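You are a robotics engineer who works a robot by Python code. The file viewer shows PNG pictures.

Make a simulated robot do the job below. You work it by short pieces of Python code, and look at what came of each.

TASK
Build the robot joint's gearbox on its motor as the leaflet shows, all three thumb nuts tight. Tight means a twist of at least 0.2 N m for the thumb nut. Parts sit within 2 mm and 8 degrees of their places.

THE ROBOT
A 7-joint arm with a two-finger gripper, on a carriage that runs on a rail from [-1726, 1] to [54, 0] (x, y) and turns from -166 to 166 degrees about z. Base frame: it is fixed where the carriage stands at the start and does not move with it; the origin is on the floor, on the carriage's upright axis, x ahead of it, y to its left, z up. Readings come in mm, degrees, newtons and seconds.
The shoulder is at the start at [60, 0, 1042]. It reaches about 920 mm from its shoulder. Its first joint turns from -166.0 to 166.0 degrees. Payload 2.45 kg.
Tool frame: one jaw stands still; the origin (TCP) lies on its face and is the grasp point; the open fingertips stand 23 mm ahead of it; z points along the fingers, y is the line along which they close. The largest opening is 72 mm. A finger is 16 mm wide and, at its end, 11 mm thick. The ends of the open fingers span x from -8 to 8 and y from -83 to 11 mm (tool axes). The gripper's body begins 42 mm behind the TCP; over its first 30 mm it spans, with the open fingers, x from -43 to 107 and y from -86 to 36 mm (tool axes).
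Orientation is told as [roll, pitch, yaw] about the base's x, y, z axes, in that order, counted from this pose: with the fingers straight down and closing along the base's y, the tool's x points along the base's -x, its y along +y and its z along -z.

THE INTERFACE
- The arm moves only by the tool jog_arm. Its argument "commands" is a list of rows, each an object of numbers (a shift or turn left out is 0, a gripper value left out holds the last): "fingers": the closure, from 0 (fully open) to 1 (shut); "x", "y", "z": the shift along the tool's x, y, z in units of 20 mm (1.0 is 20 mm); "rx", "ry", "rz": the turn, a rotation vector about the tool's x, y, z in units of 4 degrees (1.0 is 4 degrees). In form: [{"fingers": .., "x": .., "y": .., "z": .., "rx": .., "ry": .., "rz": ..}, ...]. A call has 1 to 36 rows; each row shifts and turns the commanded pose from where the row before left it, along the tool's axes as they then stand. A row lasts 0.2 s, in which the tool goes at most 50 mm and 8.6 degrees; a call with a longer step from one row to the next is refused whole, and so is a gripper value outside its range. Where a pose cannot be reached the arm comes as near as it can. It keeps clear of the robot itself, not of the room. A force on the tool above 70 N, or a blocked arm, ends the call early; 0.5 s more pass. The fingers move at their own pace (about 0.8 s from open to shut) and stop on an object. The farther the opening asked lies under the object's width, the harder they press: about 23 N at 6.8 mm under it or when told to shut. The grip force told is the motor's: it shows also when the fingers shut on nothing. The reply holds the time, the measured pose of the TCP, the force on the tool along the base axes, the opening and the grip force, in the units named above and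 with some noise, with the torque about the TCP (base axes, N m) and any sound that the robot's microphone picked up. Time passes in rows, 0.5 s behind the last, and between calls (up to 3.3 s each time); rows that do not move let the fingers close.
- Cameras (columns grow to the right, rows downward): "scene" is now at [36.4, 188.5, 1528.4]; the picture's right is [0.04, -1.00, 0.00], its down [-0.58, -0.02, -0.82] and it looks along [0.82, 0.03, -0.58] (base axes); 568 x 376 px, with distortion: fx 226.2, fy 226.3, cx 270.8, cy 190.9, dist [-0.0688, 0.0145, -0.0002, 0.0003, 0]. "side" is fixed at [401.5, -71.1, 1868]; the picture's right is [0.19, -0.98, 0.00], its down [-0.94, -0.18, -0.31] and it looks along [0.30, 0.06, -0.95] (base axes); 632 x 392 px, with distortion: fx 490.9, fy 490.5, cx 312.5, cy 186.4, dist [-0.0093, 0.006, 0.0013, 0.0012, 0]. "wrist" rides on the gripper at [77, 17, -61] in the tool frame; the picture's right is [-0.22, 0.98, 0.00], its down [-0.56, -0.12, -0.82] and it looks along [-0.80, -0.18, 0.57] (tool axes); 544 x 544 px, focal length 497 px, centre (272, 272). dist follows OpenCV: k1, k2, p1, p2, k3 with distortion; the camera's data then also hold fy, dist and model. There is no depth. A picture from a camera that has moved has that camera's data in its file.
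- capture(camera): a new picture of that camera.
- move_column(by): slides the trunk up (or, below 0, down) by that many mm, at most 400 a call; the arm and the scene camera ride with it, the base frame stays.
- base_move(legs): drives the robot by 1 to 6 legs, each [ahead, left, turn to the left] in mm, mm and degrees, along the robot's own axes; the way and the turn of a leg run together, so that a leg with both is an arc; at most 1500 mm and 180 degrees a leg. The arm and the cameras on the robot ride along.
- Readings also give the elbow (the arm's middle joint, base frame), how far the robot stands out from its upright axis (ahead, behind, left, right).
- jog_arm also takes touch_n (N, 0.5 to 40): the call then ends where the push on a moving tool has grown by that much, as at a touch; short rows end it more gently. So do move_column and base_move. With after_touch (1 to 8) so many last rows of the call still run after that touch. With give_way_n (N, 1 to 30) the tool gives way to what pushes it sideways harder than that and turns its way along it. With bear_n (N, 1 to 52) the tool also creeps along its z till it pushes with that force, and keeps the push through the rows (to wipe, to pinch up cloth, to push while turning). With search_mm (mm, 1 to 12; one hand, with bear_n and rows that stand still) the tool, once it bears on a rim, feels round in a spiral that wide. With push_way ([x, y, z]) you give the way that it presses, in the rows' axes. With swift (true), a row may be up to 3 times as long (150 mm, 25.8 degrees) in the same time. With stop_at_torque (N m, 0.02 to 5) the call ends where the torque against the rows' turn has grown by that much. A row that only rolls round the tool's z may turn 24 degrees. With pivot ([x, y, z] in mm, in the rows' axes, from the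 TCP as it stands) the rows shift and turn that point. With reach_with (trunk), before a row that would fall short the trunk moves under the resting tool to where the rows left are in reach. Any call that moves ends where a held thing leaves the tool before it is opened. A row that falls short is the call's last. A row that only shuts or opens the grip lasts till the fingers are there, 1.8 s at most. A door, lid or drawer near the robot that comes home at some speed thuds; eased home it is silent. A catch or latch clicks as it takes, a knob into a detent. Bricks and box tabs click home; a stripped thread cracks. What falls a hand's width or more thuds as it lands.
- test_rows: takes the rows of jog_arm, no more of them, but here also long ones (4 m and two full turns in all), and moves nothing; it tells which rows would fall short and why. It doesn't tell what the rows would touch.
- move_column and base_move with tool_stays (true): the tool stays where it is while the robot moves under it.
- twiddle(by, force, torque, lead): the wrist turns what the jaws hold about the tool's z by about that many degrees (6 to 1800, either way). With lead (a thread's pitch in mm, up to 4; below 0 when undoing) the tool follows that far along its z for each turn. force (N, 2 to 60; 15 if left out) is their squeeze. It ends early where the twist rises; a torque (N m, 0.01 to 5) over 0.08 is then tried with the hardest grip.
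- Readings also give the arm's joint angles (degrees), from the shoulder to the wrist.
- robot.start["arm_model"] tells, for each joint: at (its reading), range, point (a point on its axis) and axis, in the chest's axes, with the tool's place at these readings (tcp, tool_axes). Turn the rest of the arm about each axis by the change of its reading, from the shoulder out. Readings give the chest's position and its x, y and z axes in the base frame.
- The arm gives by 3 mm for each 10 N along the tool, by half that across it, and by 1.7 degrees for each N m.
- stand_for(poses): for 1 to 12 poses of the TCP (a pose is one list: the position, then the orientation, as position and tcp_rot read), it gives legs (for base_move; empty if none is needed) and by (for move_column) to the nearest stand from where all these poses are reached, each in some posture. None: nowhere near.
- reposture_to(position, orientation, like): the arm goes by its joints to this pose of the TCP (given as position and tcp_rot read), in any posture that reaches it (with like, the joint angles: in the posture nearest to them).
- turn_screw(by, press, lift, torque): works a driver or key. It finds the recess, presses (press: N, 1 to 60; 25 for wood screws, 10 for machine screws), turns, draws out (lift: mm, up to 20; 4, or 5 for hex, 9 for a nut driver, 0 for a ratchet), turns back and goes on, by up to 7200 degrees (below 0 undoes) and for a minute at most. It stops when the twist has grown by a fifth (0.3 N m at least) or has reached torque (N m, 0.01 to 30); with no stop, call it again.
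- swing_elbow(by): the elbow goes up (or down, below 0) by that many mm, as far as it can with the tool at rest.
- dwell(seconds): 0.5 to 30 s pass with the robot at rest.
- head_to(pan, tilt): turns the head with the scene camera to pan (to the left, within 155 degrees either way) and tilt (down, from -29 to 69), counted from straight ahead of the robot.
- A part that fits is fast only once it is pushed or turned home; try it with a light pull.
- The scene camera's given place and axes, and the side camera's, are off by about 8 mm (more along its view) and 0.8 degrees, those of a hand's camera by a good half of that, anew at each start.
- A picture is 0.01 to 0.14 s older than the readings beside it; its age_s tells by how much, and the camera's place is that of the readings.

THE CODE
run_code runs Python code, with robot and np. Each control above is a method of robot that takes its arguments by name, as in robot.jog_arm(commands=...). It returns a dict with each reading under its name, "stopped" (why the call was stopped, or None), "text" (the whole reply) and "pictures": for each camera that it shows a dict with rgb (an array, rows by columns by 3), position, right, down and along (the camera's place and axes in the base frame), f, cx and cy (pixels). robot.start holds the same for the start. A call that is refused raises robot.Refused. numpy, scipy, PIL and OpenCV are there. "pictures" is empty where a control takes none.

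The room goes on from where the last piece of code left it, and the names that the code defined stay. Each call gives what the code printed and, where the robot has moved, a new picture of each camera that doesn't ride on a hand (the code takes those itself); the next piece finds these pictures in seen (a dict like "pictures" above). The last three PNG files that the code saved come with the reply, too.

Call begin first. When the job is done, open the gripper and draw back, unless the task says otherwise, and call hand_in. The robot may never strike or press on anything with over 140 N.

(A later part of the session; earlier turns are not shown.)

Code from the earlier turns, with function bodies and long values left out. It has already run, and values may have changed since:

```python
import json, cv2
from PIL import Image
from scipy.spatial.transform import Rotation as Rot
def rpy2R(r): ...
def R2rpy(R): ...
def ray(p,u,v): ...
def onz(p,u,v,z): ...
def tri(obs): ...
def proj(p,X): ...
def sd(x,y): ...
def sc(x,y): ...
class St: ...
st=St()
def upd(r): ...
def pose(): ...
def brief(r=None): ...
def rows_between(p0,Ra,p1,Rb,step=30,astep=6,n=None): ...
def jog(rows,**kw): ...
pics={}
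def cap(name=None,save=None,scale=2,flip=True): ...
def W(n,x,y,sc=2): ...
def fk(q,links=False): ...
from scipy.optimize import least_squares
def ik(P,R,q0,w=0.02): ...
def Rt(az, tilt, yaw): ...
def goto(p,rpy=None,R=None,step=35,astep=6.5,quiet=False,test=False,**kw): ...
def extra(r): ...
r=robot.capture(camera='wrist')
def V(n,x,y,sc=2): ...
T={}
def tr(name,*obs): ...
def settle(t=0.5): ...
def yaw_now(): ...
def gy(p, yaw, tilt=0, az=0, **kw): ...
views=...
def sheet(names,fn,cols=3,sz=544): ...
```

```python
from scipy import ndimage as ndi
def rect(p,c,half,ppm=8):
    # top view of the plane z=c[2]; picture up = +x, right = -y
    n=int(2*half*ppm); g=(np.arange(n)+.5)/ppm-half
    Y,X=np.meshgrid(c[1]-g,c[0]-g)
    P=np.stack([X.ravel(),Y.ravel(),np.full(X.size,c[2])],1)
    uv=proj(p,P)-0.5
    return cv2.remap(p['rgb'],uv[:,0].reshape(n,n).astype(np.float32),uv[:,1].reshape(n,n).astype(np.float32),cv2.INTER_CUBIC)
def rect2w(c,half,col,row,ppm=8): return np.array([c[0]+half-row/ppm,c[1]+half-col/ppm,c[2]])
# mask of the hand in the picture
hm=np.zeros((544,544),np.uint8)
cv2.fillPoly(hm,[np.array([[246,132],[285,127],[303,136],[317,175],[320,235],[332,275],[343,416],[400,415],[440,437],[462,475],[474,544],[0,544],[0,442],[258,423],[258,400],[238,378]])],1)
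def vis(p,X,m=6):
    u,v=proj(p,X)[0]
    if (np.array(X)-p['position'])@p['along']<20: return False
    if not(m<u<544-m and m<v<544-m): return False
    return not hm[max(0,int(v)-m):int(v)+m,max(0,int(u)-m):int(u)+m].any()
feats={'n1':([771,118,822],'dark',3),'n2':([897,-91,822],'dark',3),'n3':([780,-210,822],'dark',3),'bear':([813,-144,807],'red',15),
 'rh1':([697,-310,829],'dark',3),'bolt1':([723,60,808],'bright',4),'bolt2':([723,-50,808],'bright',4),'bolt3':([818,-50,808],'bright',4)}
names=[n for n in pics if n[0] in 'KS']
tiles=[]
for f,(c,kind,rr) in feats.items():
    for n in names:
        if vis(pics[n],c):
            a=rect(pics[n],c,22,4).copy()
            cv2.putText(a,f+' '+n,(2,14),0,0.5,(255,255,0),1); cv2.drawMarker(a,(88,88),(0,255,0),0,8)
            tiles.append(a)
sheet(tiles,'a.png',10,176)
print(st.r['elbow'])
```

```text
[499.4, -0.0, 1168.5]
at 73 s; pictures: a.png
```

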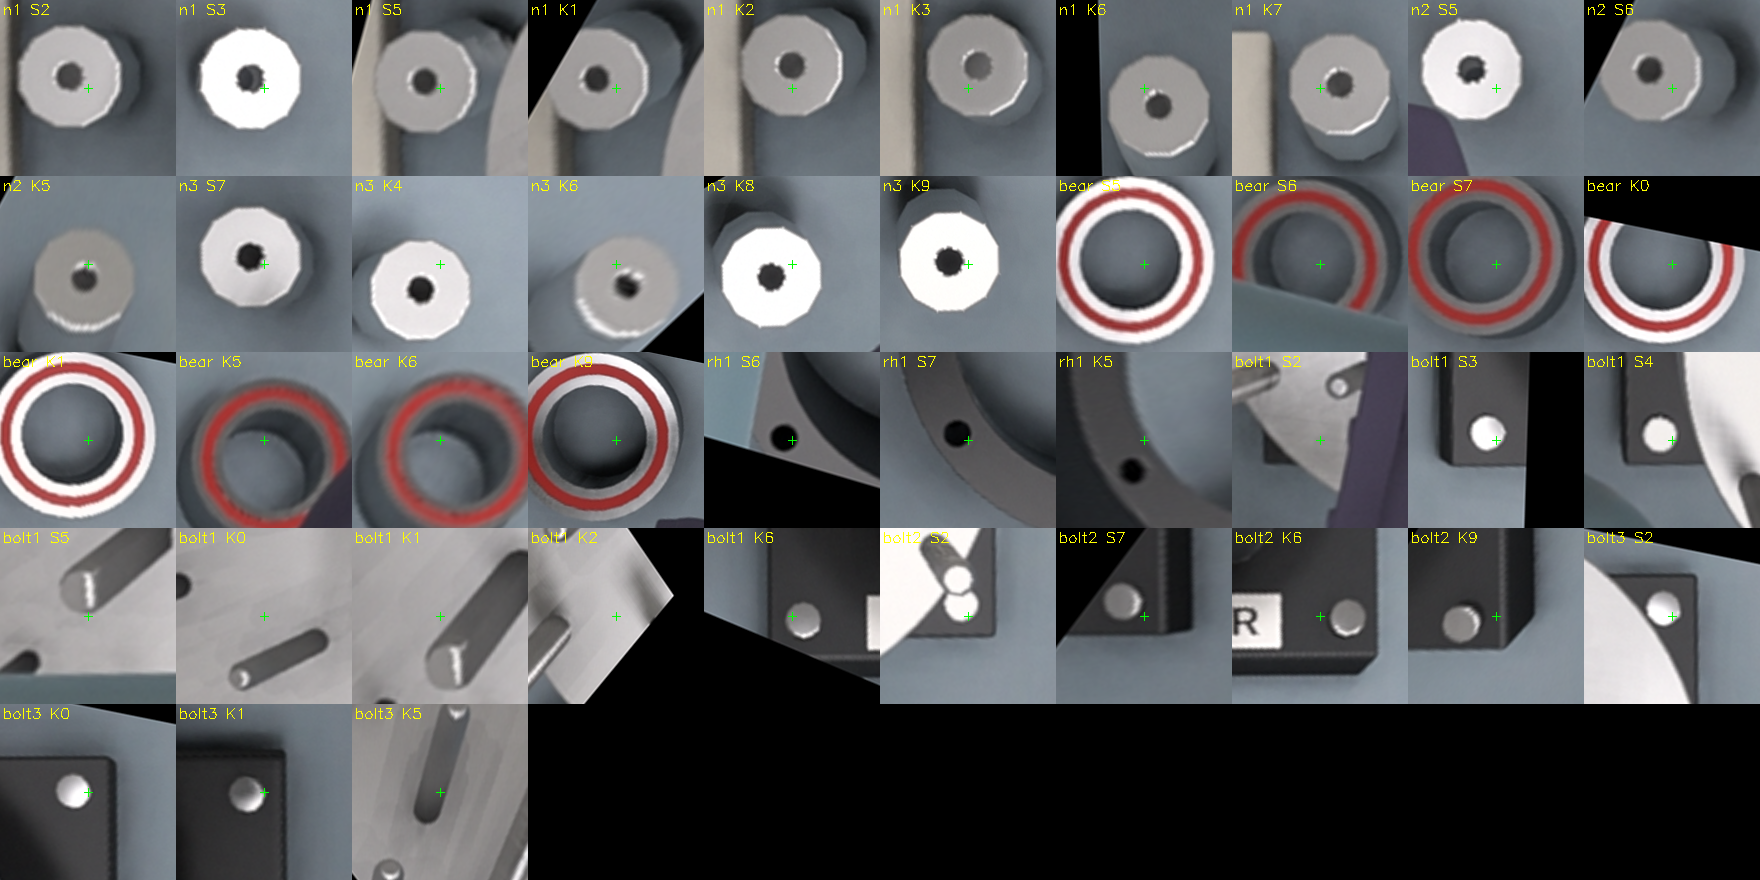

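```python
from scipy.optimize import minimize
def chan(a,kind):
    a=a.astype(np.float32)
    if kind=='red': return a[...,0]-0.5*(a[...,1]+a[...,2])
    if kind=='blue': return a[...,2]-a[...,0]
    if kind=='gold': return 0.5*(a[...,0]+a[...,1])-a[...,2]
    if kind=='green': return a[...,1]-0.5*(a[...,0]+a[...,2])
    return a.mean(2)
def findc(p,c,rings,kind='gray',sr=9,ppm=6,sig=0.35,arc=None):
    # rings: list of (radius, sign) sign=+1 brighter outside, -1 brighter inside, 0 either
    half=max(r for r,_ in rings)+sr+3
    half=np.ceil(half)
    a=ndi.gaussian_filter(chan(rect(p,c,half,ppm),kind),sig*ppm)
    gy_,gx_=np.gradient(a)
    th=np.linspace(0,2*np.pi,72,endpoint=False) if arc is None else np.radians(np.linspace(arc[0],arc[1],48))
    dc,dr=-np.sin(th),-np.cos(th)
    def score(cc,cr):
        cc=np.atleast_1d(cc)[:,None];cr=np.atleast_1d(cr)[:,None];tot=0
        for r,sg in rings:
            co=[cr+r*ppm*dr-.5,cc+r*ppm*dc-.5]
            g=ndi.map_coordinates(gx_,co,order=1)*dc+ndi.map_coordinates(gy_,co,order=1)*dr
            g=g*sg if sg else np.abs(g)
            tot=tot+(np.sign(g)*np.sqrt(np.abs(g))).mean(1)
        return tot
    g=np.arange(-sr,sr+.01,0.4)*ppm+half*ppm
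    CC,CR=np.meshgrid(g,g);sc_=score(CC.ravel(),CR.ravel());i=sc_.argmax()
    x0=np.array([CC.ravel()[i],CR.ravel()[i]])
    so=minimize(lambda x:-score(x[0],x[1])[0],x0,method='Nelder-Mead',options=dict(xatol=.02,fatol=1e-5,initial_simplex=[x0,x0+[1,0],x0+[0,1]]))
    return rect2w(c,half,so.x[0],so.x[1],ppm),-so.fun
obs=[];tiles=[]
bad={('bolt1',n) for n in('S2','S5','K0','K1','K2')}|{('bolt2','S2'),('bolt3','K5'),('bear','S6'),('bear','K0')}
spec={'dark':([(3.3,1)],'gray'),'red':([(14.6,1),(17.6,-1)],'red'),'bright':([(4.2,-1)],'gray')}
for f,(c,kind,rr) in feats.items():
    for n in names:
        if vis(pics[n],c) and (f,n) not in bad:
            rings,kd=spec[kind]
            if f[0]=='n': rings=rings+[(12.3,0)]
            X,sc_=findc(pics[n],c,rings,kd)
            obs.append((f,n,proj(pics[n],X)[0]))
            a=rect(pics[n],X,22,4).copy()
            cv2.putText(a,f+' '+n,(2,14),0,0.5,(255,255,0),1)
            for r_,_ in rings: cv2.circle(a,(88*16-8,88*16-8),int(r_*4*16),(0,255,0),1,cv2.LINE_AA,4)
            tiles.append(a)
sheet(tiles,'a.png',10,176)
CT=np.array([77.3,16.8,-61.6]);CR=np.array([[-0.2185,0.9758,-0.0005],[0,0,0],[-0.7998,-0.1786,0.573]]);CR[1]=np.cross(CR[2],CR[0]);CR=Rot.from_matrix(CR.T).as_matrix()
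def campose(p,mode,x):
    if mode=='cam': Rc=np.stack([p['right'],p['down'],p['along']],1);tc=np.array(p['position'])
    else: t,R=p['tcp'];Rc=R@CR;tc=t+R@CT
    R2=Rc@Rot.from_rotvec(x[3:6],degrees=True).as_matrix()
    return dict(position=tc+Rc@CR.T@x[:3],right=R2[:,0],down=R2[:,1],along=R2[:,2],f=p['f']*(1+x[6]/100),cx=272,cy=272,rgb=p['rgb'])
def bundle(mode,obs,fw=3):
    fl=sorted({o[0] for o in obs})
    def res(x):
        out=[];cs={n:campose(pics[n],mode,x) for n in {o[1] for o in obs}}
        for f,n,uv in obs:
            i=7+3*fl.index(f); out+=list(proj(cs[n],x[i:i+3])[0]-uv)
        return np.r_[out,x[6]*fw]
    x0=np.r_[np.zeros(7),np.concatenate([feats[f][0] for f in fl])]
    so=least_squares(res,x0)
    cov=np.linalg.inv(so.jac.T@so.jac)*np.mean(so.fun**2)
    print(mode,'rms',np.sqrt(np.mean(so.fun**2)),so.x[:7],'sd',np.sqrt(np.diag(cov))[:7])
    for i,f in enumerate(fl): print('  ',f,so.x[7+3*i:10+3*i])
    e=so.fun[:-1].reshape(-1,2)
    for n in names:
        ii=[i for i,o in enumerate(obs) if o[1]==n]
        if ii: print('    ',n,len(ii),e[ii].mean(0),e[ii].std(0))
    return so.x
xa=bundle('cam',obs);xb=bundle('tcp',obs)
```

```text
cam rms 0.7783746813831204 [-2.73  5.77  0.39 -0.21 -0.34  0.12 -0.02] sd [0.55 0.43 0.88 0.11 0.08 0.06 0.23]
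   bear [ 811.99 -144.22  808.47]
   bolt1 [723.55  60.39 812.2 ]
   bolt2 [723.58 -51.13 812.79]
   bolt3 [815.43 -51.37 811.89]
   n1 [771.12 117.77 821.94]
   n2 [898.59 -89.58 821.93]
   n3 [ 777.71 -210.12  821.43]
   rh1 [ 694.13 -310.79  826.51]
     S2 2 [0.04 0.81] [0.19 0.3 ]
     S3 2 [-0.76 -1.41] [0.16 0.24]
     S4 1 [-0.63  1.62] [0. 0.]
     S5 3 [-0.03 -0.09] [0.55 0.37]
     S6 2 [-0.45 -0.29] [0.14 0.06]
     S7 4 [-0.36  0.79] [0.68 0.28]
     K0 1 [-1.31 -0.75] [0. 0.]
     K1 3 [ 1.08 -0.59] [0.29 0.39]
     K2 1 [-0.31  1.37] [0. 0.]
     K3 1 [ 1.31 -0.94] [0. 0.]
     K4 1 [0.38 2.05] [0. 0.]
     K5 3 [ 0.12 -0.19] [0.27 0.45]
     K6 5 [ 0.21 -0.09] [0.72 0.3 ]
     K7 1 [-1.13 -0.18] [0. 0.]
     K8 1 [-0.52 -0.81] [0. 0.]
     K9 3 [ 0.4  -0.09] [0.32 0.58]
tcp rms 0.9192445034688033 [-2.79  3.6  -0.98  0.02 -0.04  0.23 -0.27] sd [0.64 0.51 1.04 0.13 0.09 0.06 0.27]
   bear [ 810.86 -144.4   809.51]
   bolt1 [723.33  60.47 812.21]
   bolt2 [722.77 -51.53 812.78]
   bolt3 [815.25 -51.59 815.45]
   n1 [771.1  117.63 821.65]
   n2 [898.75 -89.71 821.94]
   n3 [ 776.52 -209.53  821.33]
   rh1 [ 692.91 -309.82  826.53]
     S2 2 [1.88 1.46] [0.59 0.12]
     S3 2 [ 0.13 -0.02] [0.33 0.26]
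     S4 1 [-0.59  0.43] [0. 0.]
     S5 3 [ 0.6  -0.11] [0.13 0.54]
     S6 2 [0.12 1.21] [0.8  0.52]
     S7 4 [-0.33 -0.94] [0.37 0.52]
     K0 1 [ 0.14 -1.36] [0. 0.]
     K1 3 [-1.33 -0.57] [0.07 0.5 ]
     K2 1 [-1.97 -0.65] [0. 0.]
     K3 1 [ 1.77 -0.  ] [0. 0.]
     K4 1 [0.91 0.2 ] [0. 0.]
     K5 3 [-0.12 -1.  ] [0.52 0.29]
     K6 5 [-0.33 -0.04] [0.59 0.53]
     K7 1 [1.17 1.92] [0. 0.]
     K8 1 [-0.59  0.6 ] [0. 0.]
     K9 3 [0.2  0.39] [0.39 0.39]
at 73 s; pictures: a.png
```

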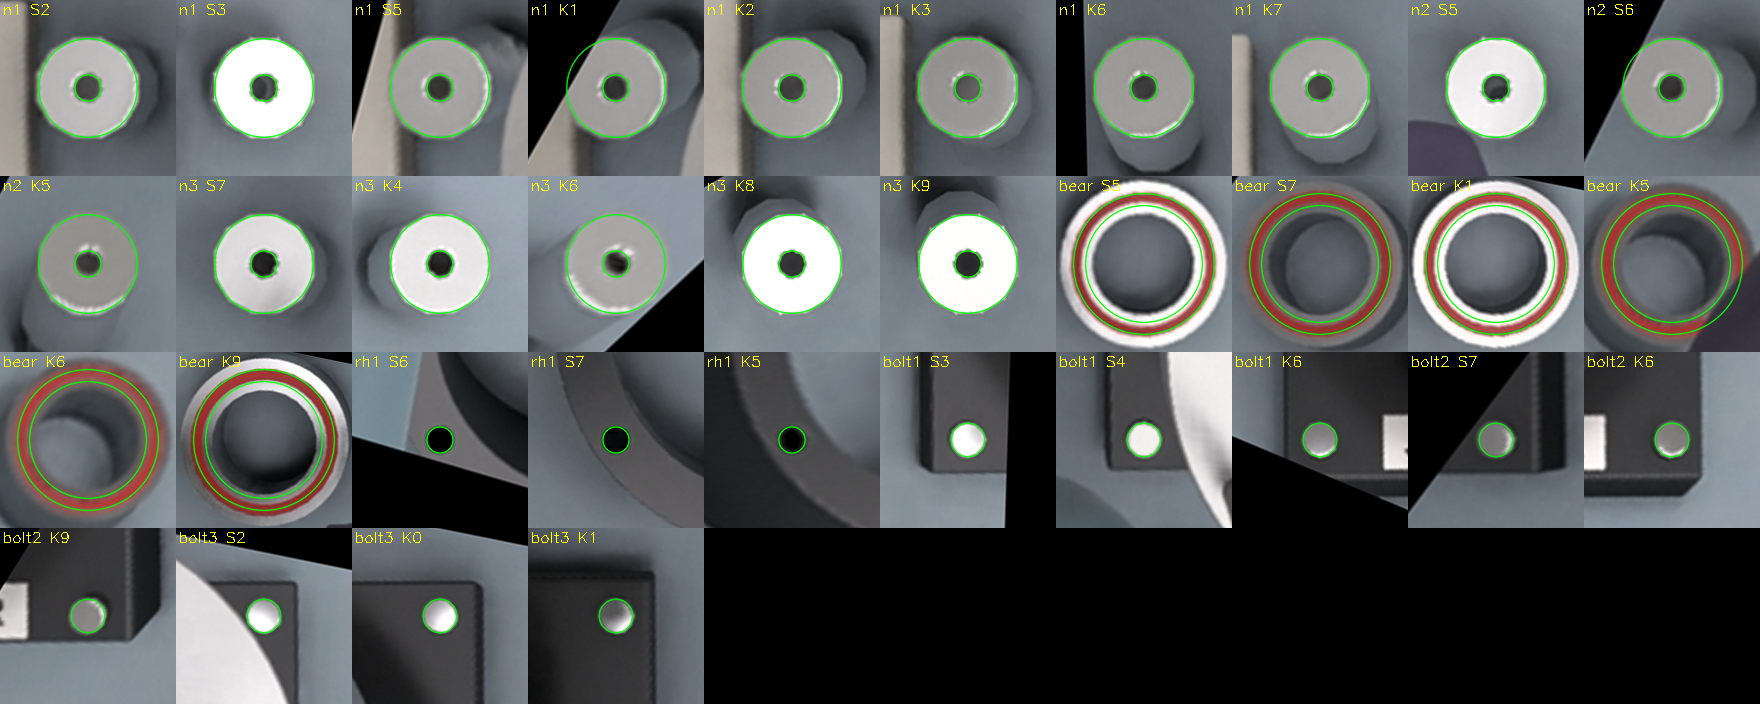

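```python
def campose(p,mode,x):
    Ra=Rot.from_matrix(np.stack([p['right'],p['down'],p['along']],1)).as_matrix();ta=np.array(p['position'])
    t,R=p['tcp'];Rb=R@CR;tb=t+R@CT
    w={'cam':0,'tcp':1,'avg':.5}.get(mode,mode)
    Rc=Ra@Rot.from_rotvec(w*Rot.from_matrix(Ra.T@Rb).as_rotvec()).as_matrix();tc=ta+w*(tb-ta)
    R2=Rc@Rot.from_rotvec(x[3:6],degrees=True).as_matrix()
    return dict(position=tc+Rc@CR.T@x[:3],right=R2[:,0],down=R2[:,1],along=R2[:,2],f=p['f']*(1+x[6]/100),cx=272,cy=272,rgb=p['rgb'])
xc=bundle('avg',obs)
def toolcam(x,rgb=None):
    R2=CR@Rot.from_rotvec(x[3:6],degrees=True).as_matrix()
    return dict(position=CT+x[:3],right=R2[:,0],down=R2[:,1],along=R2[:,2],f=496.8*(1+x[6]/100),cx=272,cy=272,rgb=rgb)
def fing(f,n=1,**kw):
    st.f=f; return jog([dict(fingers=float(f))]*n,**kw)
goto([760,-170,960],R=Rt(0,15,180))
ims=[]
for f in (0.5,0.8,1.0):
    fing(f); brief(); p=cap('F%.1f'%f)
    a=cv2.resize(p['rgb'],None,fx=2,fy=2,interpolation=cv2.INTER_CUBIC)
    tc=toolcam(xc)
    for y in (0,-st.r['opening']):
        uv=proj(tc,np.array([[8,y,-20],[8,y,23],[-8,y,23],[-8,y,-20]]))*2
        cv2.polylines(a,[(uv*16-8).astype(np.int32)],False,(255,255,0),1,cv2.LINE_AA,4)
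    ims.append(a[150:850,0:700])
sheet(ims,'a.png',3,700)
```

```text
avg rms 0.6106328796172193 [-2.77  4.68 -0.27 -0.1  -0.19  0.18 -0.15] sd [0.43 0.34 0.69 0.09 0.06 0.04 0.18]
   bear [ 811.43 -144.31  808.98]
   bolt1 [723.44  60.42 812.2 ]
   bolt2 [723.18 -51.34 812.78]
   bolt3 [815.34 -51.49 813.7 ]
   n1 [771.11 117.7  821.79]
   n2 [898.67 -89.64 821.93]
   n3 [ 777.12 -209.83  821.37]
   rh1 [ 693.52 -310.3   826.52]
     S2 2 [0.97 1.14] [0.38 0.2 ]
     S3 2 [-0.32 -0.72] [0.09 0.25]
     S4 1 [-0.6   1.03] [0. 0.]
     S5 3 [ 0.28 -0.1 ] [0.34 0.12]
     S6 2 [-0.16  0.46] [0.33 0.24]
     S7 4 [-0.35 -0.08] [0.39 0.38]
     K0 1 [-0.6  -1.05] [0. 0.]
     K1 3 [-0.12 -0.59] [0.13 0.44]
     K2 1 [-1.12  0.36] [0. 0.]
     K3 1 [ 1.55 -0.48] [0. 0.]
     K4 1 [0.66 1.11] [0. 0.]
     K5 3 [-0.   -0.59] [0.31 0.11]
     K6 5 [-0.06 -0.07] [0.56 0.36]
     K7 1 [0.01 0.88] [0. 0.]
     K8 1 [-0.56 -0.09] [0. 0.]
     K9 3 [0.3  0.16] [0.2  0.47]
t 74.0 pos [760.4, -170.1, 960.2] rot [0.0, 14.9, 180.1] F [0.5, 0.6, 0.1] T [0.01, 0.0, 0.02] open 71.9 ff 0.0  
t 74.8 pos [760.1, -170.0, 960.5] rot [0.0, 14.9, 180.1] F [1.1, -0.5, -0.5] T [0.01, 0.01, 0.01] open 36.2 ff 0.0  
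t 75.4 pos [760.2, -170.1, 960.5] rot [0.0, 14.9, 180.1] F [0.1, -0.1, -0.1] T [-0.01, 0.02, 0.04] open 13.9 ff 0.0  
t 76.0 pos [760.1, -170.1, 960.5] rot [0.0, 14.9, 180.1] F [-1.0, 0.0, 0.0] T [0.03, 0.05, -0.01] open 0.0 ff 18.4
at 76 s; pictures: scene, side
```

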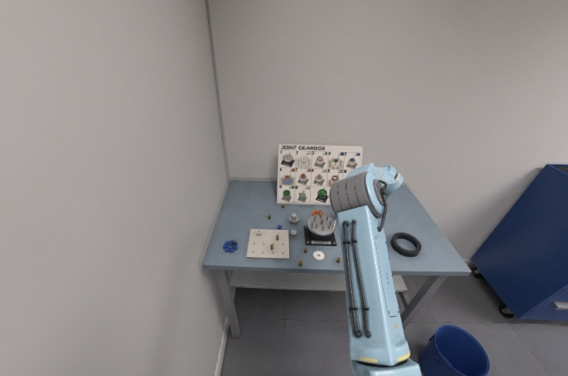

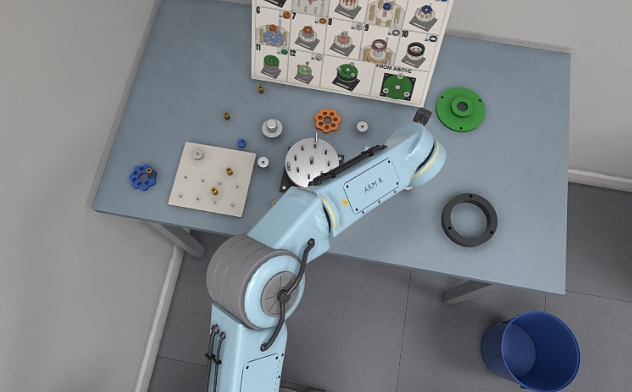

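View /workdir/runs/start0/a.png

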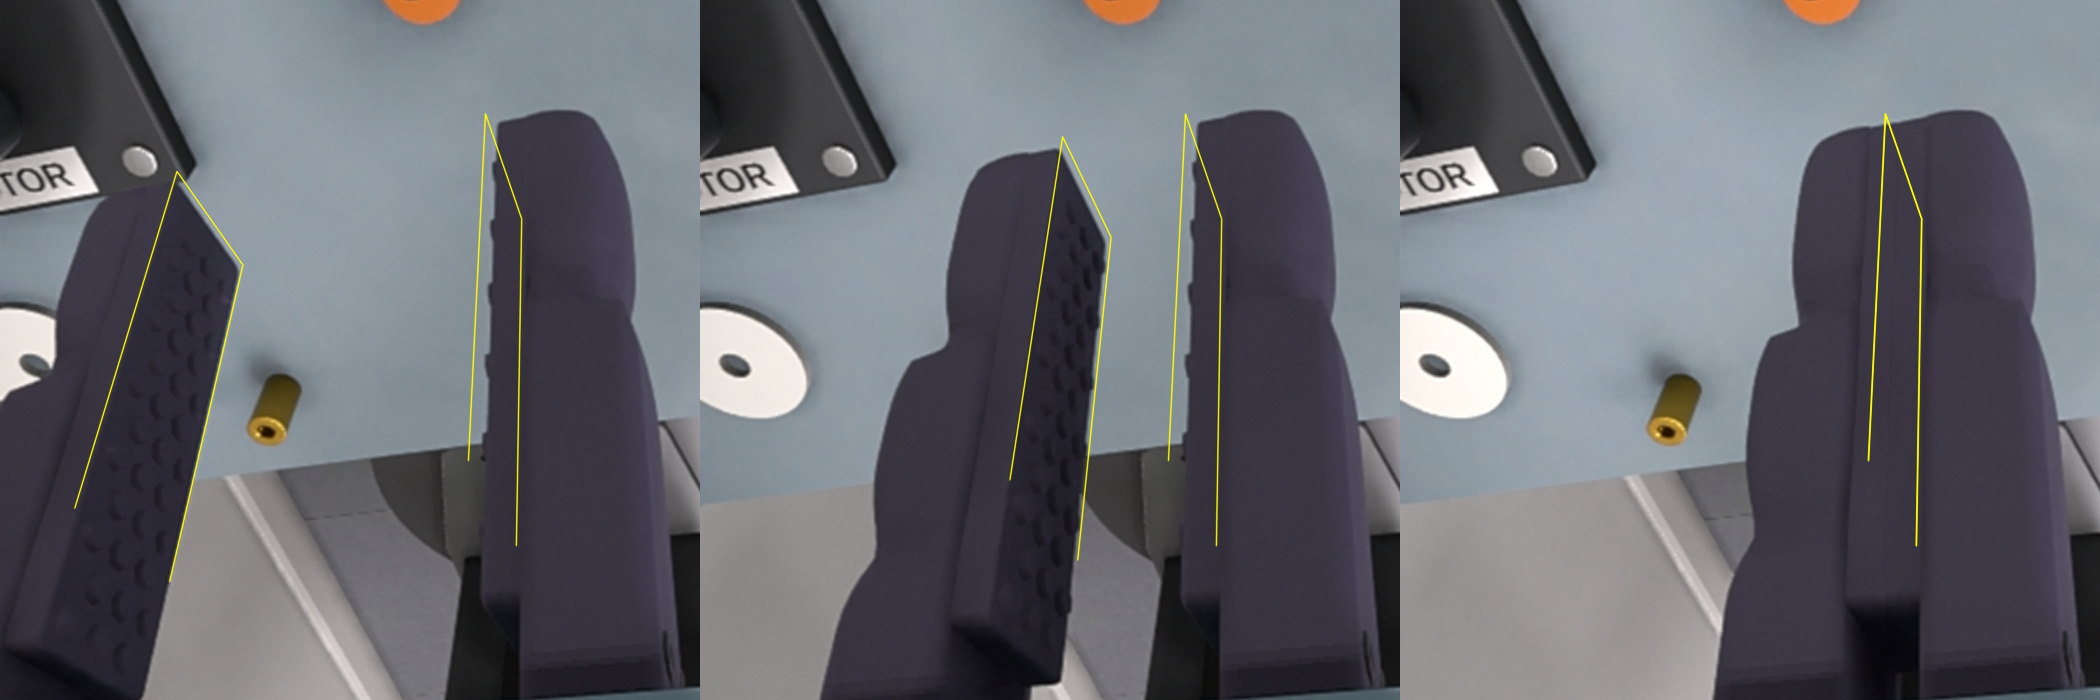

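```python
XC=xc
def C(n): return campose(pics[n] if isinstance(n,str) else n,'avg',XC)
def V(n,x,y,sc=2): return (C(n),x/sc,y/sc)
def W(n,x,y,sc=2): return (C(n),544-x/sc,544-y/sc)
tr('pin0',V('S2',537,96),V('S5',236,663),W('L2',803,930))
tr('pin1',V('S2',429,173),V('S5',148,716),V('S4',1054,640))
tr('pin2',V('S2',406,305),V('S5',133,818),V('S4',1008,768))
tr('pin7',V('S2',668,124),V('S5',348,694))
tr('pin6',V('S2',737,243),V('S5',412,795))
tr('stud1',V('S2',360,443),V('S4',1010,959))
tr('shaft',V('S5',259,813),W('L2',850,1003))
tr('pin7b',V('S2',669,137),V('S5',379,665))
tr('pin0b',V('S2',551,111),V('S5',276,637))
tr('r1',V('S4',370,39),W('L2',356,883))
tr('r2',V('S4',218,390),W('L2',209,1056))
tr('r3',V('S2',47,479),V('S4',429,826))
tr('r6',V('S2',436,592),V('S3',1022,533))
tr('r7',V('S2',406,779),V('S3',945,759))
tr('r8',V('S2',846,677),V('S7',147,798))
tr('ocam',V('S5',830,694),V('S7',180,397))
tr('bcam',V('S2',39,225),V('S3',550,93),V('S4',427,555))
tr('odisc',V('S5',338,249),V('S4',1050,112),W('L2',718,908))
tr('ghole',V('S6',388,71),W('L2',1037,700),W('L1',781,745))
tr('ghole2',V('S6',649,229),W('L1',925,809))
tr('gtop',V('S6',558,52),W('L1',871,739))
tr('hubtop',V('S2',130,5),W('L2',484,989))
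tr('boardc',V('S3',137,258),V('S4',72,664))
tr('leafbr',V('S6',317,245),W('L1',735,799),W('L2',1013,749))
fing(0)
goto([760,-60,990],R=Rt(0,40,180));goto([745,-35,965],R=Rt(0,50,180)); settle(); cap('M1','a.png',flip=False)
goto([745,30,965],R=Rt(0,50,180)); settle(); cap('M2','b.png',flip=False)
```

```text
pin0 [805.7    4.27 899.25] [0.38 0.09 0.29]
pin1 [795.48  29.78 898.71] [0.29 0.51 0.29]
pin2 [769.83  40.36 898.31] [0.48 0.42 0.39]
pin7 [795.53 -21.   898.83] [0.21 0.21]
pin6 [770.13 -31.79 899.3 ] [0.25 0.25]
stud1 [744.58  48.96 923.25] [0.22 0.22]
shaft [770.31   4.8  902.74] [0.34 0.34]
pin7b [795.42 -20.84 876.47] [0.37 0.37]
pin0b [805.74   4.41 877.23] [0.33 0.33]
r1 [957.56 164.44 821.13] [0.92 0.92]
r2 [873.34 228.35 822.65] [0.45 0.45]
r3 [737.22 186.91 832.8 ] [0.56 0.56]
r6 [679.93  72.03 822.12] [0.36 0.36]
r7 [615.04  96.23 822.4 ] [0.22 0.22]
r8 [636.2  -52.39 821.3 ] [0. 0.]
ocam [ 751.47 -134.7   807.57] [0.24 0.24]
bcam [814.25 179.81 809.57] [0.69 0.86 0.64]
odisc [906.66  -6.86 808.28] [0.53 0.99 1.  ]
ghole [1013.83 -266.83  810.07] [0.75 0.29 1.01]
ghole2 [ 940.77 -317.59  809.33] [0.44 0.44]
gtop [ 992.21 -313.11  819.95] [0.31 0.31]
hubtop [858.4  114.67 843.27] [0.14 0.14]
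boardc [793.57 309.55 806.39] [0.03 0.03]
leafbr [ 980.11 -224.95  805.34] [0.63 0.52 0.59]
t 78.3 pos [759.5, -61.2, 990.1] rot [0.1, 40.0, 179.8] F [-0.8, -0.4, 0.8] T [0.02, -0.02, 0.03] open 71.9 ff 0.1  
t 79.2 pos [745.1, -33.8, 964.1] rot [-0.2, 50.0, 180.0] F [0.2, 0.2, 0.0] T [0.02, 0.0, 0.0] open 71.9 ff 0.1  
t 80.6 pos [745.0, 31.4, 964.7] rot [-0.2, 50.0, 180.0] F [0.4, -0.2, 0.0] T [0.0, 0.02, 0.01] open 71.9 ff 0.2
at 81 s; pictures: scene, side, a.png, b.png
```

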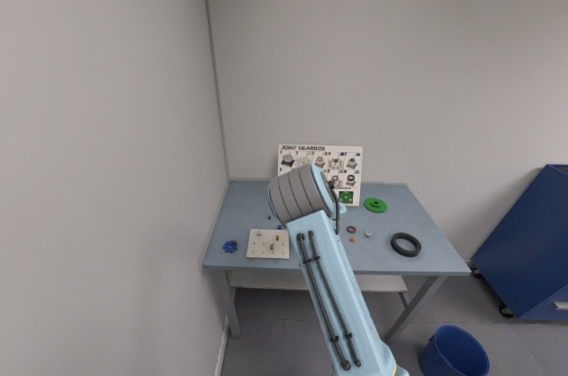

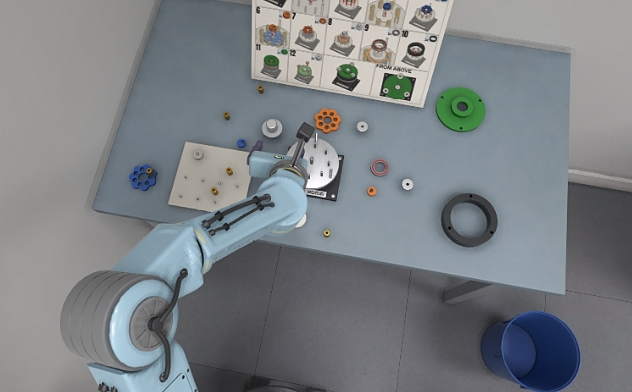

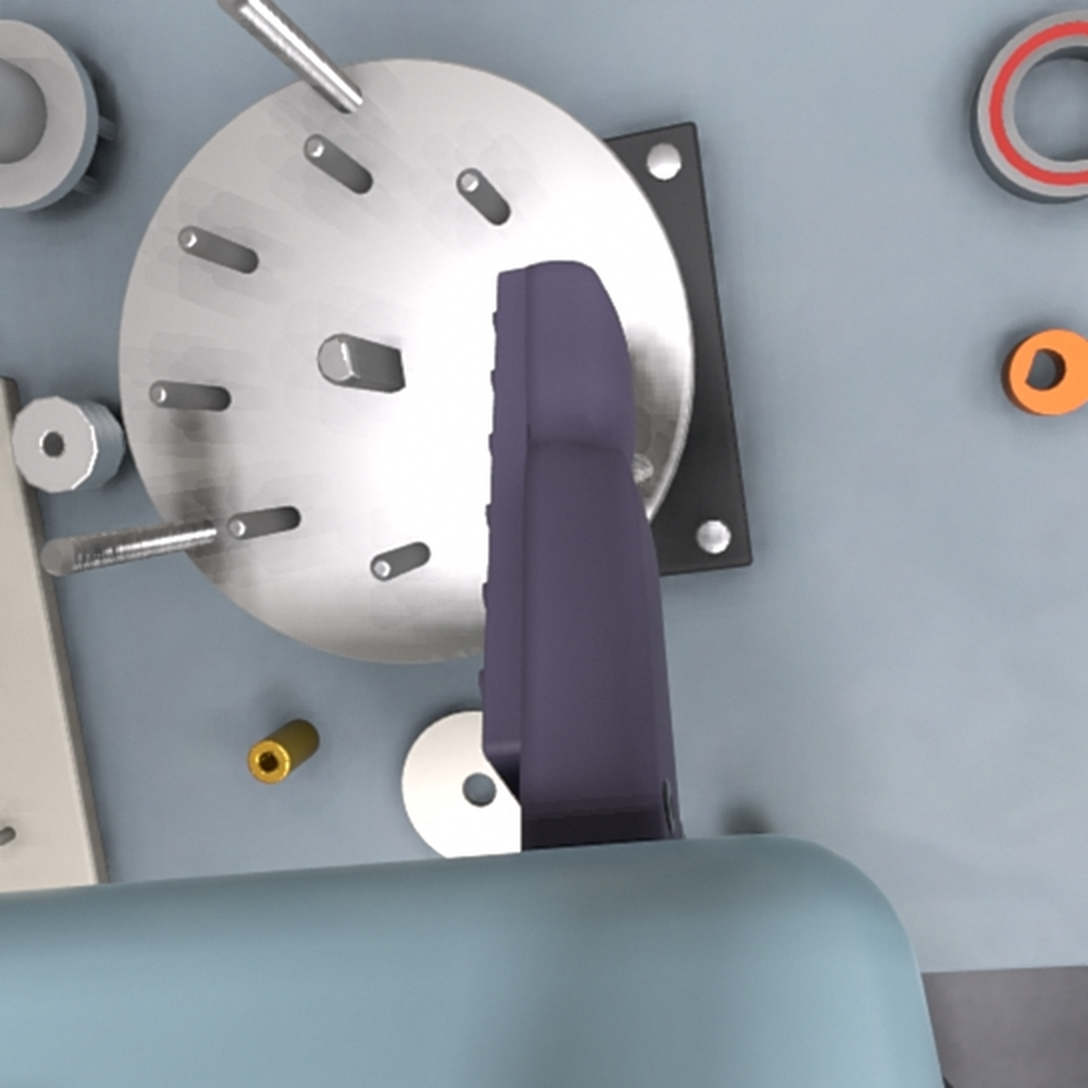

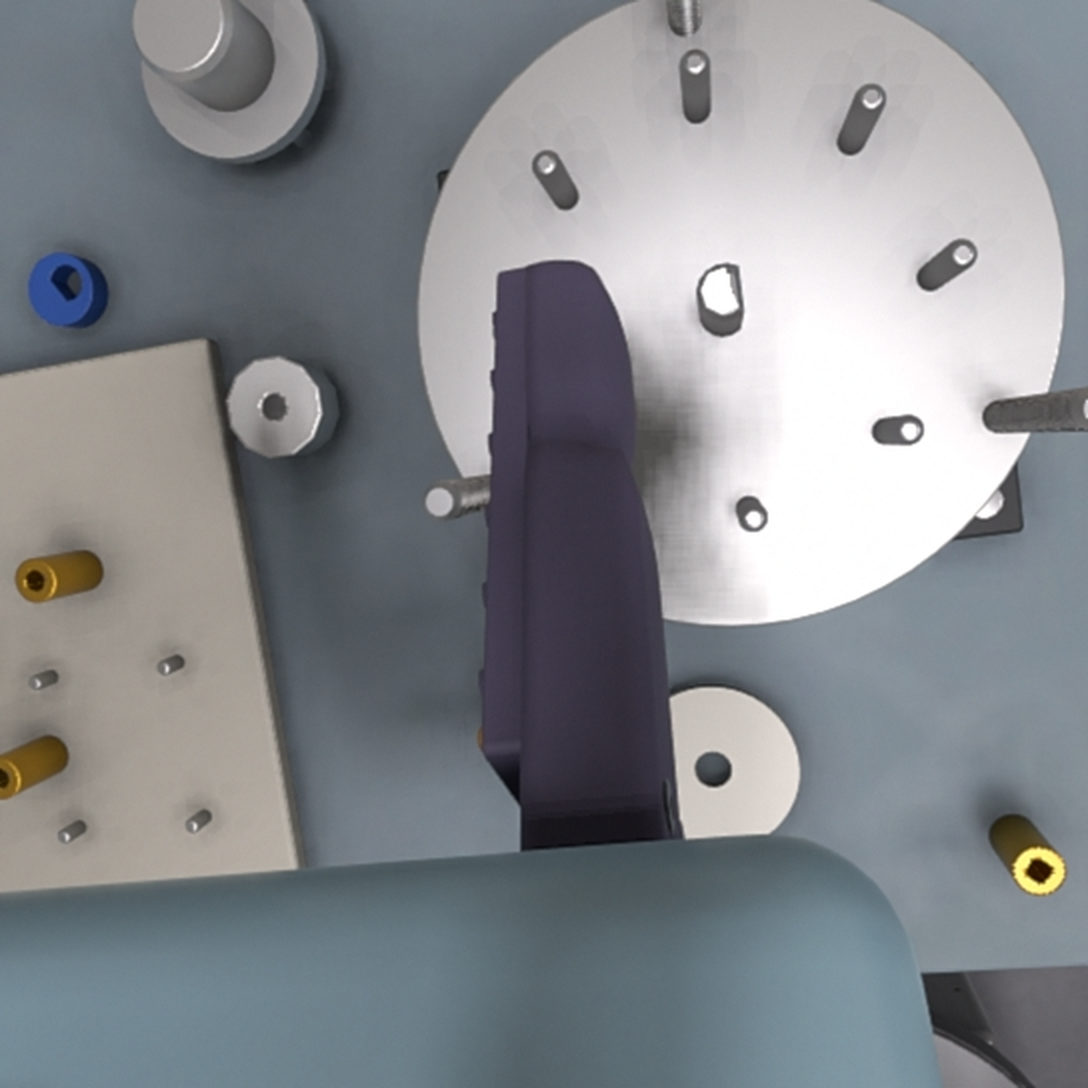

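```python
print(st.r['text'])
goto([640,0,1130],R=Rt(0,25,180))
print(st.r['joint angles'],st.r['elbow'])
R=Rt(0,20,-180+10)
q,e=ik(np.array([600,0,1160]),R,[0,20,0,90,-25,50,155]);print(q,e)
r=upd(robot.reposture_to(position=[600,0,1160],orientation=[float(x) for x in R2rpy(R)],like=[float(x) for x in q]))
print(r['text']); st.yaw=-170
```

```text
t: 81.1
position: [745.0, 31.0, 964.7]
tcp_rot: [-0.2, 50.0, 180.0]
wrist_force: [-0.2, -0.2, -0.3]
mean force: [0.16, -0.05, 0.21]
torque: [-0.01, -0.03, -0.02]
opening: 71.9
finger_force: 0.1
joint angles: [-32.2, 46.9, -41.7, 107.7, -35.6, -30.5, -108.4]
elbow: [392.5, 146.9, 1298.8]
trunk travel left (down, up): [-525.0, 65.0]
robot x, y, heading: [48.6, -2.7, 0.0]
stands out: [717.0, 1987.0, 229.0, 218.0]
chest position: [52.2, -0.7, 1043.5]
chest axes: [[1.0, 0.0, 0.0], [0.0, 1.0, 0.0], [0.0, 0.0, 1.0]]
head pan, tilt: [2.3, 35.3]
t 84.1 pos [640.8, 0.9, 1130.1] rot [0.3, 25.0, 179.9] F [0.9, 0.4, -0.2] T [0.0, -0.02, -0.03] open 71.9 ff 0.0  
[-44.5, 26.4, -60.6, 103.0, -127.3, -50.5, -19.3] [276.1, 117.1, 1399.2]
[  1.5   11.22   1.73 103.63 -14.44  52.64 156.56] 0.0032133560793047157
t: 89.9
position: [600.1, 0.7, 1159.4]
tcp_rot: [3.6, 19.9, -169.1]
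wrist_force: [-0.3, -0.7, -1.0]
torque: [-0.02, 0.03, -0.02]
opening: 71.9
finger_force: 0.1
joint angles: [-2.2, 11.2, -2.6, 103.8, -12.8, 52.3, 155.1]
elbow: [228.4, 2.9, 1432.8]
trunk travel left (down, up): [-525.0, 65.0]
robot x, y, heading: [48.6, -2.7, 0.0]
stands out: [627.0, 1987.0, 229.0, 218.0]
chest position: [51.4, 0.2, 1041.1]
chest axes: [[1.0, 0.0, 0.0], [0.0, 1.0, 0.0001], [0.0, -0.0001, 1.0]]
head pan, tilt: [2.3, 35.3]
at 90 s; pictures: scene, side
```

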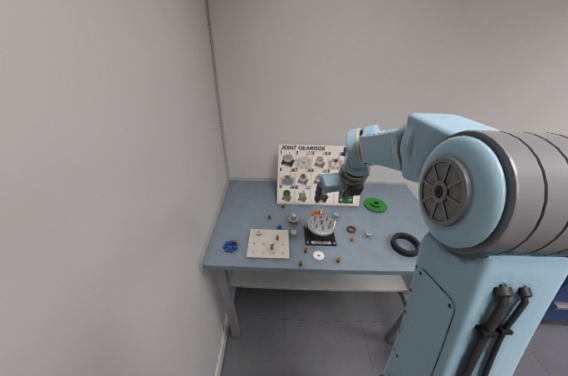

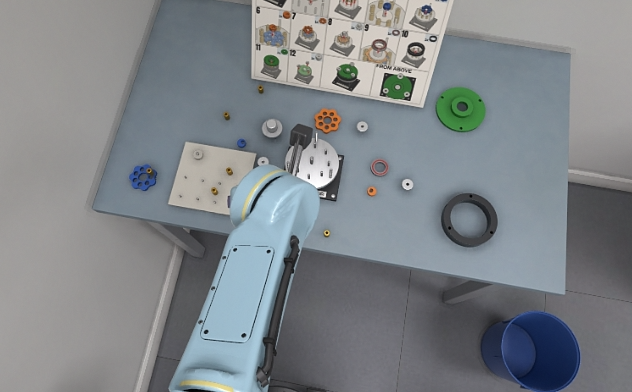

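```python
def circ_pts(cam,c,r,n=48,part='all',ax=None):
    # points and in-picture normals of a level circle; part: all / far / near
    th=np.linspace(0,2*np.pi,n,endpoint=False)
    d=np.stack([np.cos(th),np.sin(th),0*th],1)
    P=np.array(c)+r*d
    v=P-cam['position'];s_=(v[:,:2]*d[:,:2]).sum(1)
    k=np.ones(n,bool) if part=='all' else (s_>0 if part=='far' else s_<0)
    t=np.stack([-np.sin(th),np.cos(th),0*th],1)
    return P[k],t[k],d[k]
def cyl_pts(cam,c,r,z0,z1,n=6):
    v=np.array(c[:2])-cam['position'][:2];D=np.linalg.norm(v);v=v/D
    if D<r*1.5: return np.zeros((0,3)),np.zeros((0,3)),np.zeros((0,3))
    w=np.array([-v[1],v[0]]);sn=r/D;cs=np.sqrt(1-sn*sn)
    P=[];N=[]
    for sg in(1,-1):
        d=sg*w*cs-v*sn
        for z in np.linspace(z0,z1,n): P.append([c[0]+r*d[0],c[1]+r*d[1],z]);N.append([d[0],d[1],0])
    return np.array(P),np.tile([0,0,1.],(len(P),1)),np.array(N)
def normals(cam,P,Tn,N):
    uv=proj(cam,P);t=proj(cam,P+0.1*Tn)-uv;t/=np.linalg.norm(t,axis=1)[:,None]+1e-12
    n=np.stack([t[:,1],-t[:,0]],1);o=proj(cam,P+0.1*N)-uv
    n*=np.where((n*o).sum(1)<0,-1,1)[:,None]
    return uv,n
def edge_search(img,uv,n,w,sign=0):
    s_=np.arange(-w-1,w+1.01,0.25)
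    X=uv[:,0,None]+n[:,0,None]*s_-.5;Y=uv[:,1,None]+n[:,1,None]*s_-.5
    if img.ndim==2:
        I=ndi.map_coordinates(img,[Y,X],order=1,mode='nearest');g=(I[:,8:]-I[:,:-8])/2
        g=np.abs(g) if sign==0 else g*sign
    else:
        g=0
        for k in range(img.shape[2]):
            I=ndi.map_coordinates(img[...,k],[Y,X],order=1,mode='nearest');g=g+((I[:,8:]-I[:,:-8])/2)**2
        g=np.sqrt(g/img.shape[2])
    ss=s_[4:-4];i=g.argmax(1);m=g.max(1)
    ok=(i>0)&(i<len(ss)-1)
    wt=np.clip(g-0.75*m[:,None],0,None)*(np.abs(ss[None]-ss[i][:,None])<1.3)
    d=(wt*ss).sum(1)/(wt.sum(1)+1e-9)
    return d,m*ok
def handmask(op=72,extra=None):
    m=hm.copy()
    tc=toolcam(XC)
    for pts in ([[x,y,z] for x in(-9,9) for y in(-op+1,-op-12) for z in(24,0)],[[x,y,z] for x in(-11,11) for y in(-op+1,-op-19) for z in(5,-45)]):
        cv2.fillConvexPoly(m,cv2.convexHull(proj(tc,np.array(pts,float)).astype(np.int32)),1)
    if extra is not None:
        cv2.fillConvexPoly(m,cv2.convexHull(proj(tc,np.array(extra,float)).astype(np.int32)),1)
    return cv2.dilate(m,np.ones((7,7),np.uint8))
def track(cam,model,x0,prior,mask,ws=(6,3,2,1.5),thr=4,draw=None,verbose=False):
    """model(cam,x)->list of (P,T,N,chan,sign); returns x"""
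    x=np.array(x0,float);x0=np.array(x0,float);prior=np.array(prior,float)
    imgs={}
    for w in ws:
        items=model(cam,x);UV=[];NN=[];OK=[]
        for P,Tn,N,kd,sg in items:
            if kd not in imgs:
                imgs[kd]=ndi.gaussian_filter(cam['rgb'].astype(np.float32),(0.6,0.6,0)) if kd=='rgb' else ndi.gaussian_filter(chan(cam['rgb'],kd),0.6)
            if len(P)==0: continue
            uv,n=normals(cam,P,Tn,N);d,m=edge_search(imgs[kd],uv,n,w,sg)
            ui=np.clip(uv.astype(int),0,543)
            ok=(m>thr)&(uv.min(1)>4)&(uv.max(1)<540)&(mask[ui[:,1],ui[:,0]]==0)
            UV.append(uv+n*d[:,None]);NN.append(n);OK.append(ok)
        UV=np.concatenate(UV);NN=np.concatenate(NN);OK=np.concatenate(OK)
        xs=x.copy()
        def res(xx):
            P=np.concatenate([it[0] for it in model(cam,xx)])
            return np.r_[((proj(cam,P)-UV)*NN).sum(1)[OK],0.5*(xx-x0)/prior]
        so=least_squares(res,x,loss='cauchy',f_scale=max(.5,w/3));x=so.x
    e=so.fun[:OK.sum()]
    info=dict(n=int(OK.sum()),inl=int((np.abs(e)<.8).sum()),mad=float(np.median(np.abs(e))) if len(e) else 9,UV=UV[OK],e=e)
    return x,info
MC=np.array([769.9,4.3]);ZP=877.;MA=0.
def mpin(k,r=36.,c=None,a=None):
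    c=MC if c is None else c;a=np.radians((MA if a is None else a)+45*k); return c+r*np.array([np.cos(a),np.sin(a)])
def mstud(k,r=51.5,c=None,a=None):
    c=MC if c is None else c;a=np.radians((MA if a is None else a)+120*k); return c+r*np.array([np.cos(a),np.sin(a)])
def halfsel(cam,c,r,n,part):
    return circ_pts(cam,c,r,n,part)
def motor_full(cam,x):
    # x: dx,dy,dz,angle,plate r,pin circle,pin r,stud circle,stud r
    c=MC+x[:2];z=ZP+x[2];out=[]
    P,t,d=circ_pts(cam,[*MC,ZP],58,90,'far');out.append((np.array([*c,z])+d*x[4],t,d,'rgb',0))
    for k in range(8):
        p=mpin(k,x[5],c,x[3]);out.append((*cyl_pts(cam,p,x[6],z+2,z+19),'gray',0))
        P,t,d=circ_pts(cam,[*mpin(k),ZP],2.5,12,'near');out.append((np.array([*p,z])+d*x[6],t,d,'gray',0))
    for k in range(3):
        p=mstud(k,x[7],c,x[3]);out.append((*cyl_pts(cam,p,x[8],z+3,z+43,10),'gray',0))
    return out
def overlay(cam,items,sc=2,col=(255,0,0),a=None):
    if a is None: a=cv2.resize(cam['rgb'],None,fx=sc,fy=sc,interpolation=cv2.INTER_CUBIC)
    for it in items:
        if len(it[0]):
            for u,v in proj(cam,it[0])*sc:
                if abs(u)<1e4 and abs(v)<1e4: cv2.circle(a,(int(u*16-8),int(v*16-8)),20,col,-1,cv2.LINE_AA,4)
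    return a
ims=[]
for n in ('M1','M2','S2','S5','K0','K1','K6'):
    cam=C(n)
    x,info=track(cam,motor_full,[0,0,0,0,58,36,2.5,51.5,3],[2,2,1,1,1,1,1,1,1],handmask())
    print(n,x,info['n'],info['inl'],round(info['mad'],2))
    if n in('M1','K1','K6','M2'): ims.append(overlay(cam,motor_full(cam,x)))
sheet(ims,'a.png',2,900)
```

```text
M1 [-1.5   0.13 -0.41  0.13 57.08 35.78  2.39 50.37  0.91] 193 185 0.1
M2 [-0.54  0.28 -0.29  0.1  57.08 35.8   2.38 51.3   2.92] 196 195 0.11
S2 [ 0.13  0.32 -0.17  0.11 57.54 36.09  2.39 49.93  2.01] 220 212 0.08
S5 [-0.19 -0.19 -0.05  0.12 57.1  35.78  2.35 52.43  1.6 ] 140 139 0.09
K0 [-1.11 -0.26 -0.23  0.11 57.3  35.91  2.38 51.3   2.07] 157 154 0.09
K1 [-0.42 -0.29 -0.08 -0.09 57.24 35.82  2.37 51.8   2.45] 193 193 0.14
K6 [-0.46  0.82 -0.74  0.01 57.31 35.99  2.38 50.02  1.34] 142 137 0.13
at 90 s; pictures: a.png
```

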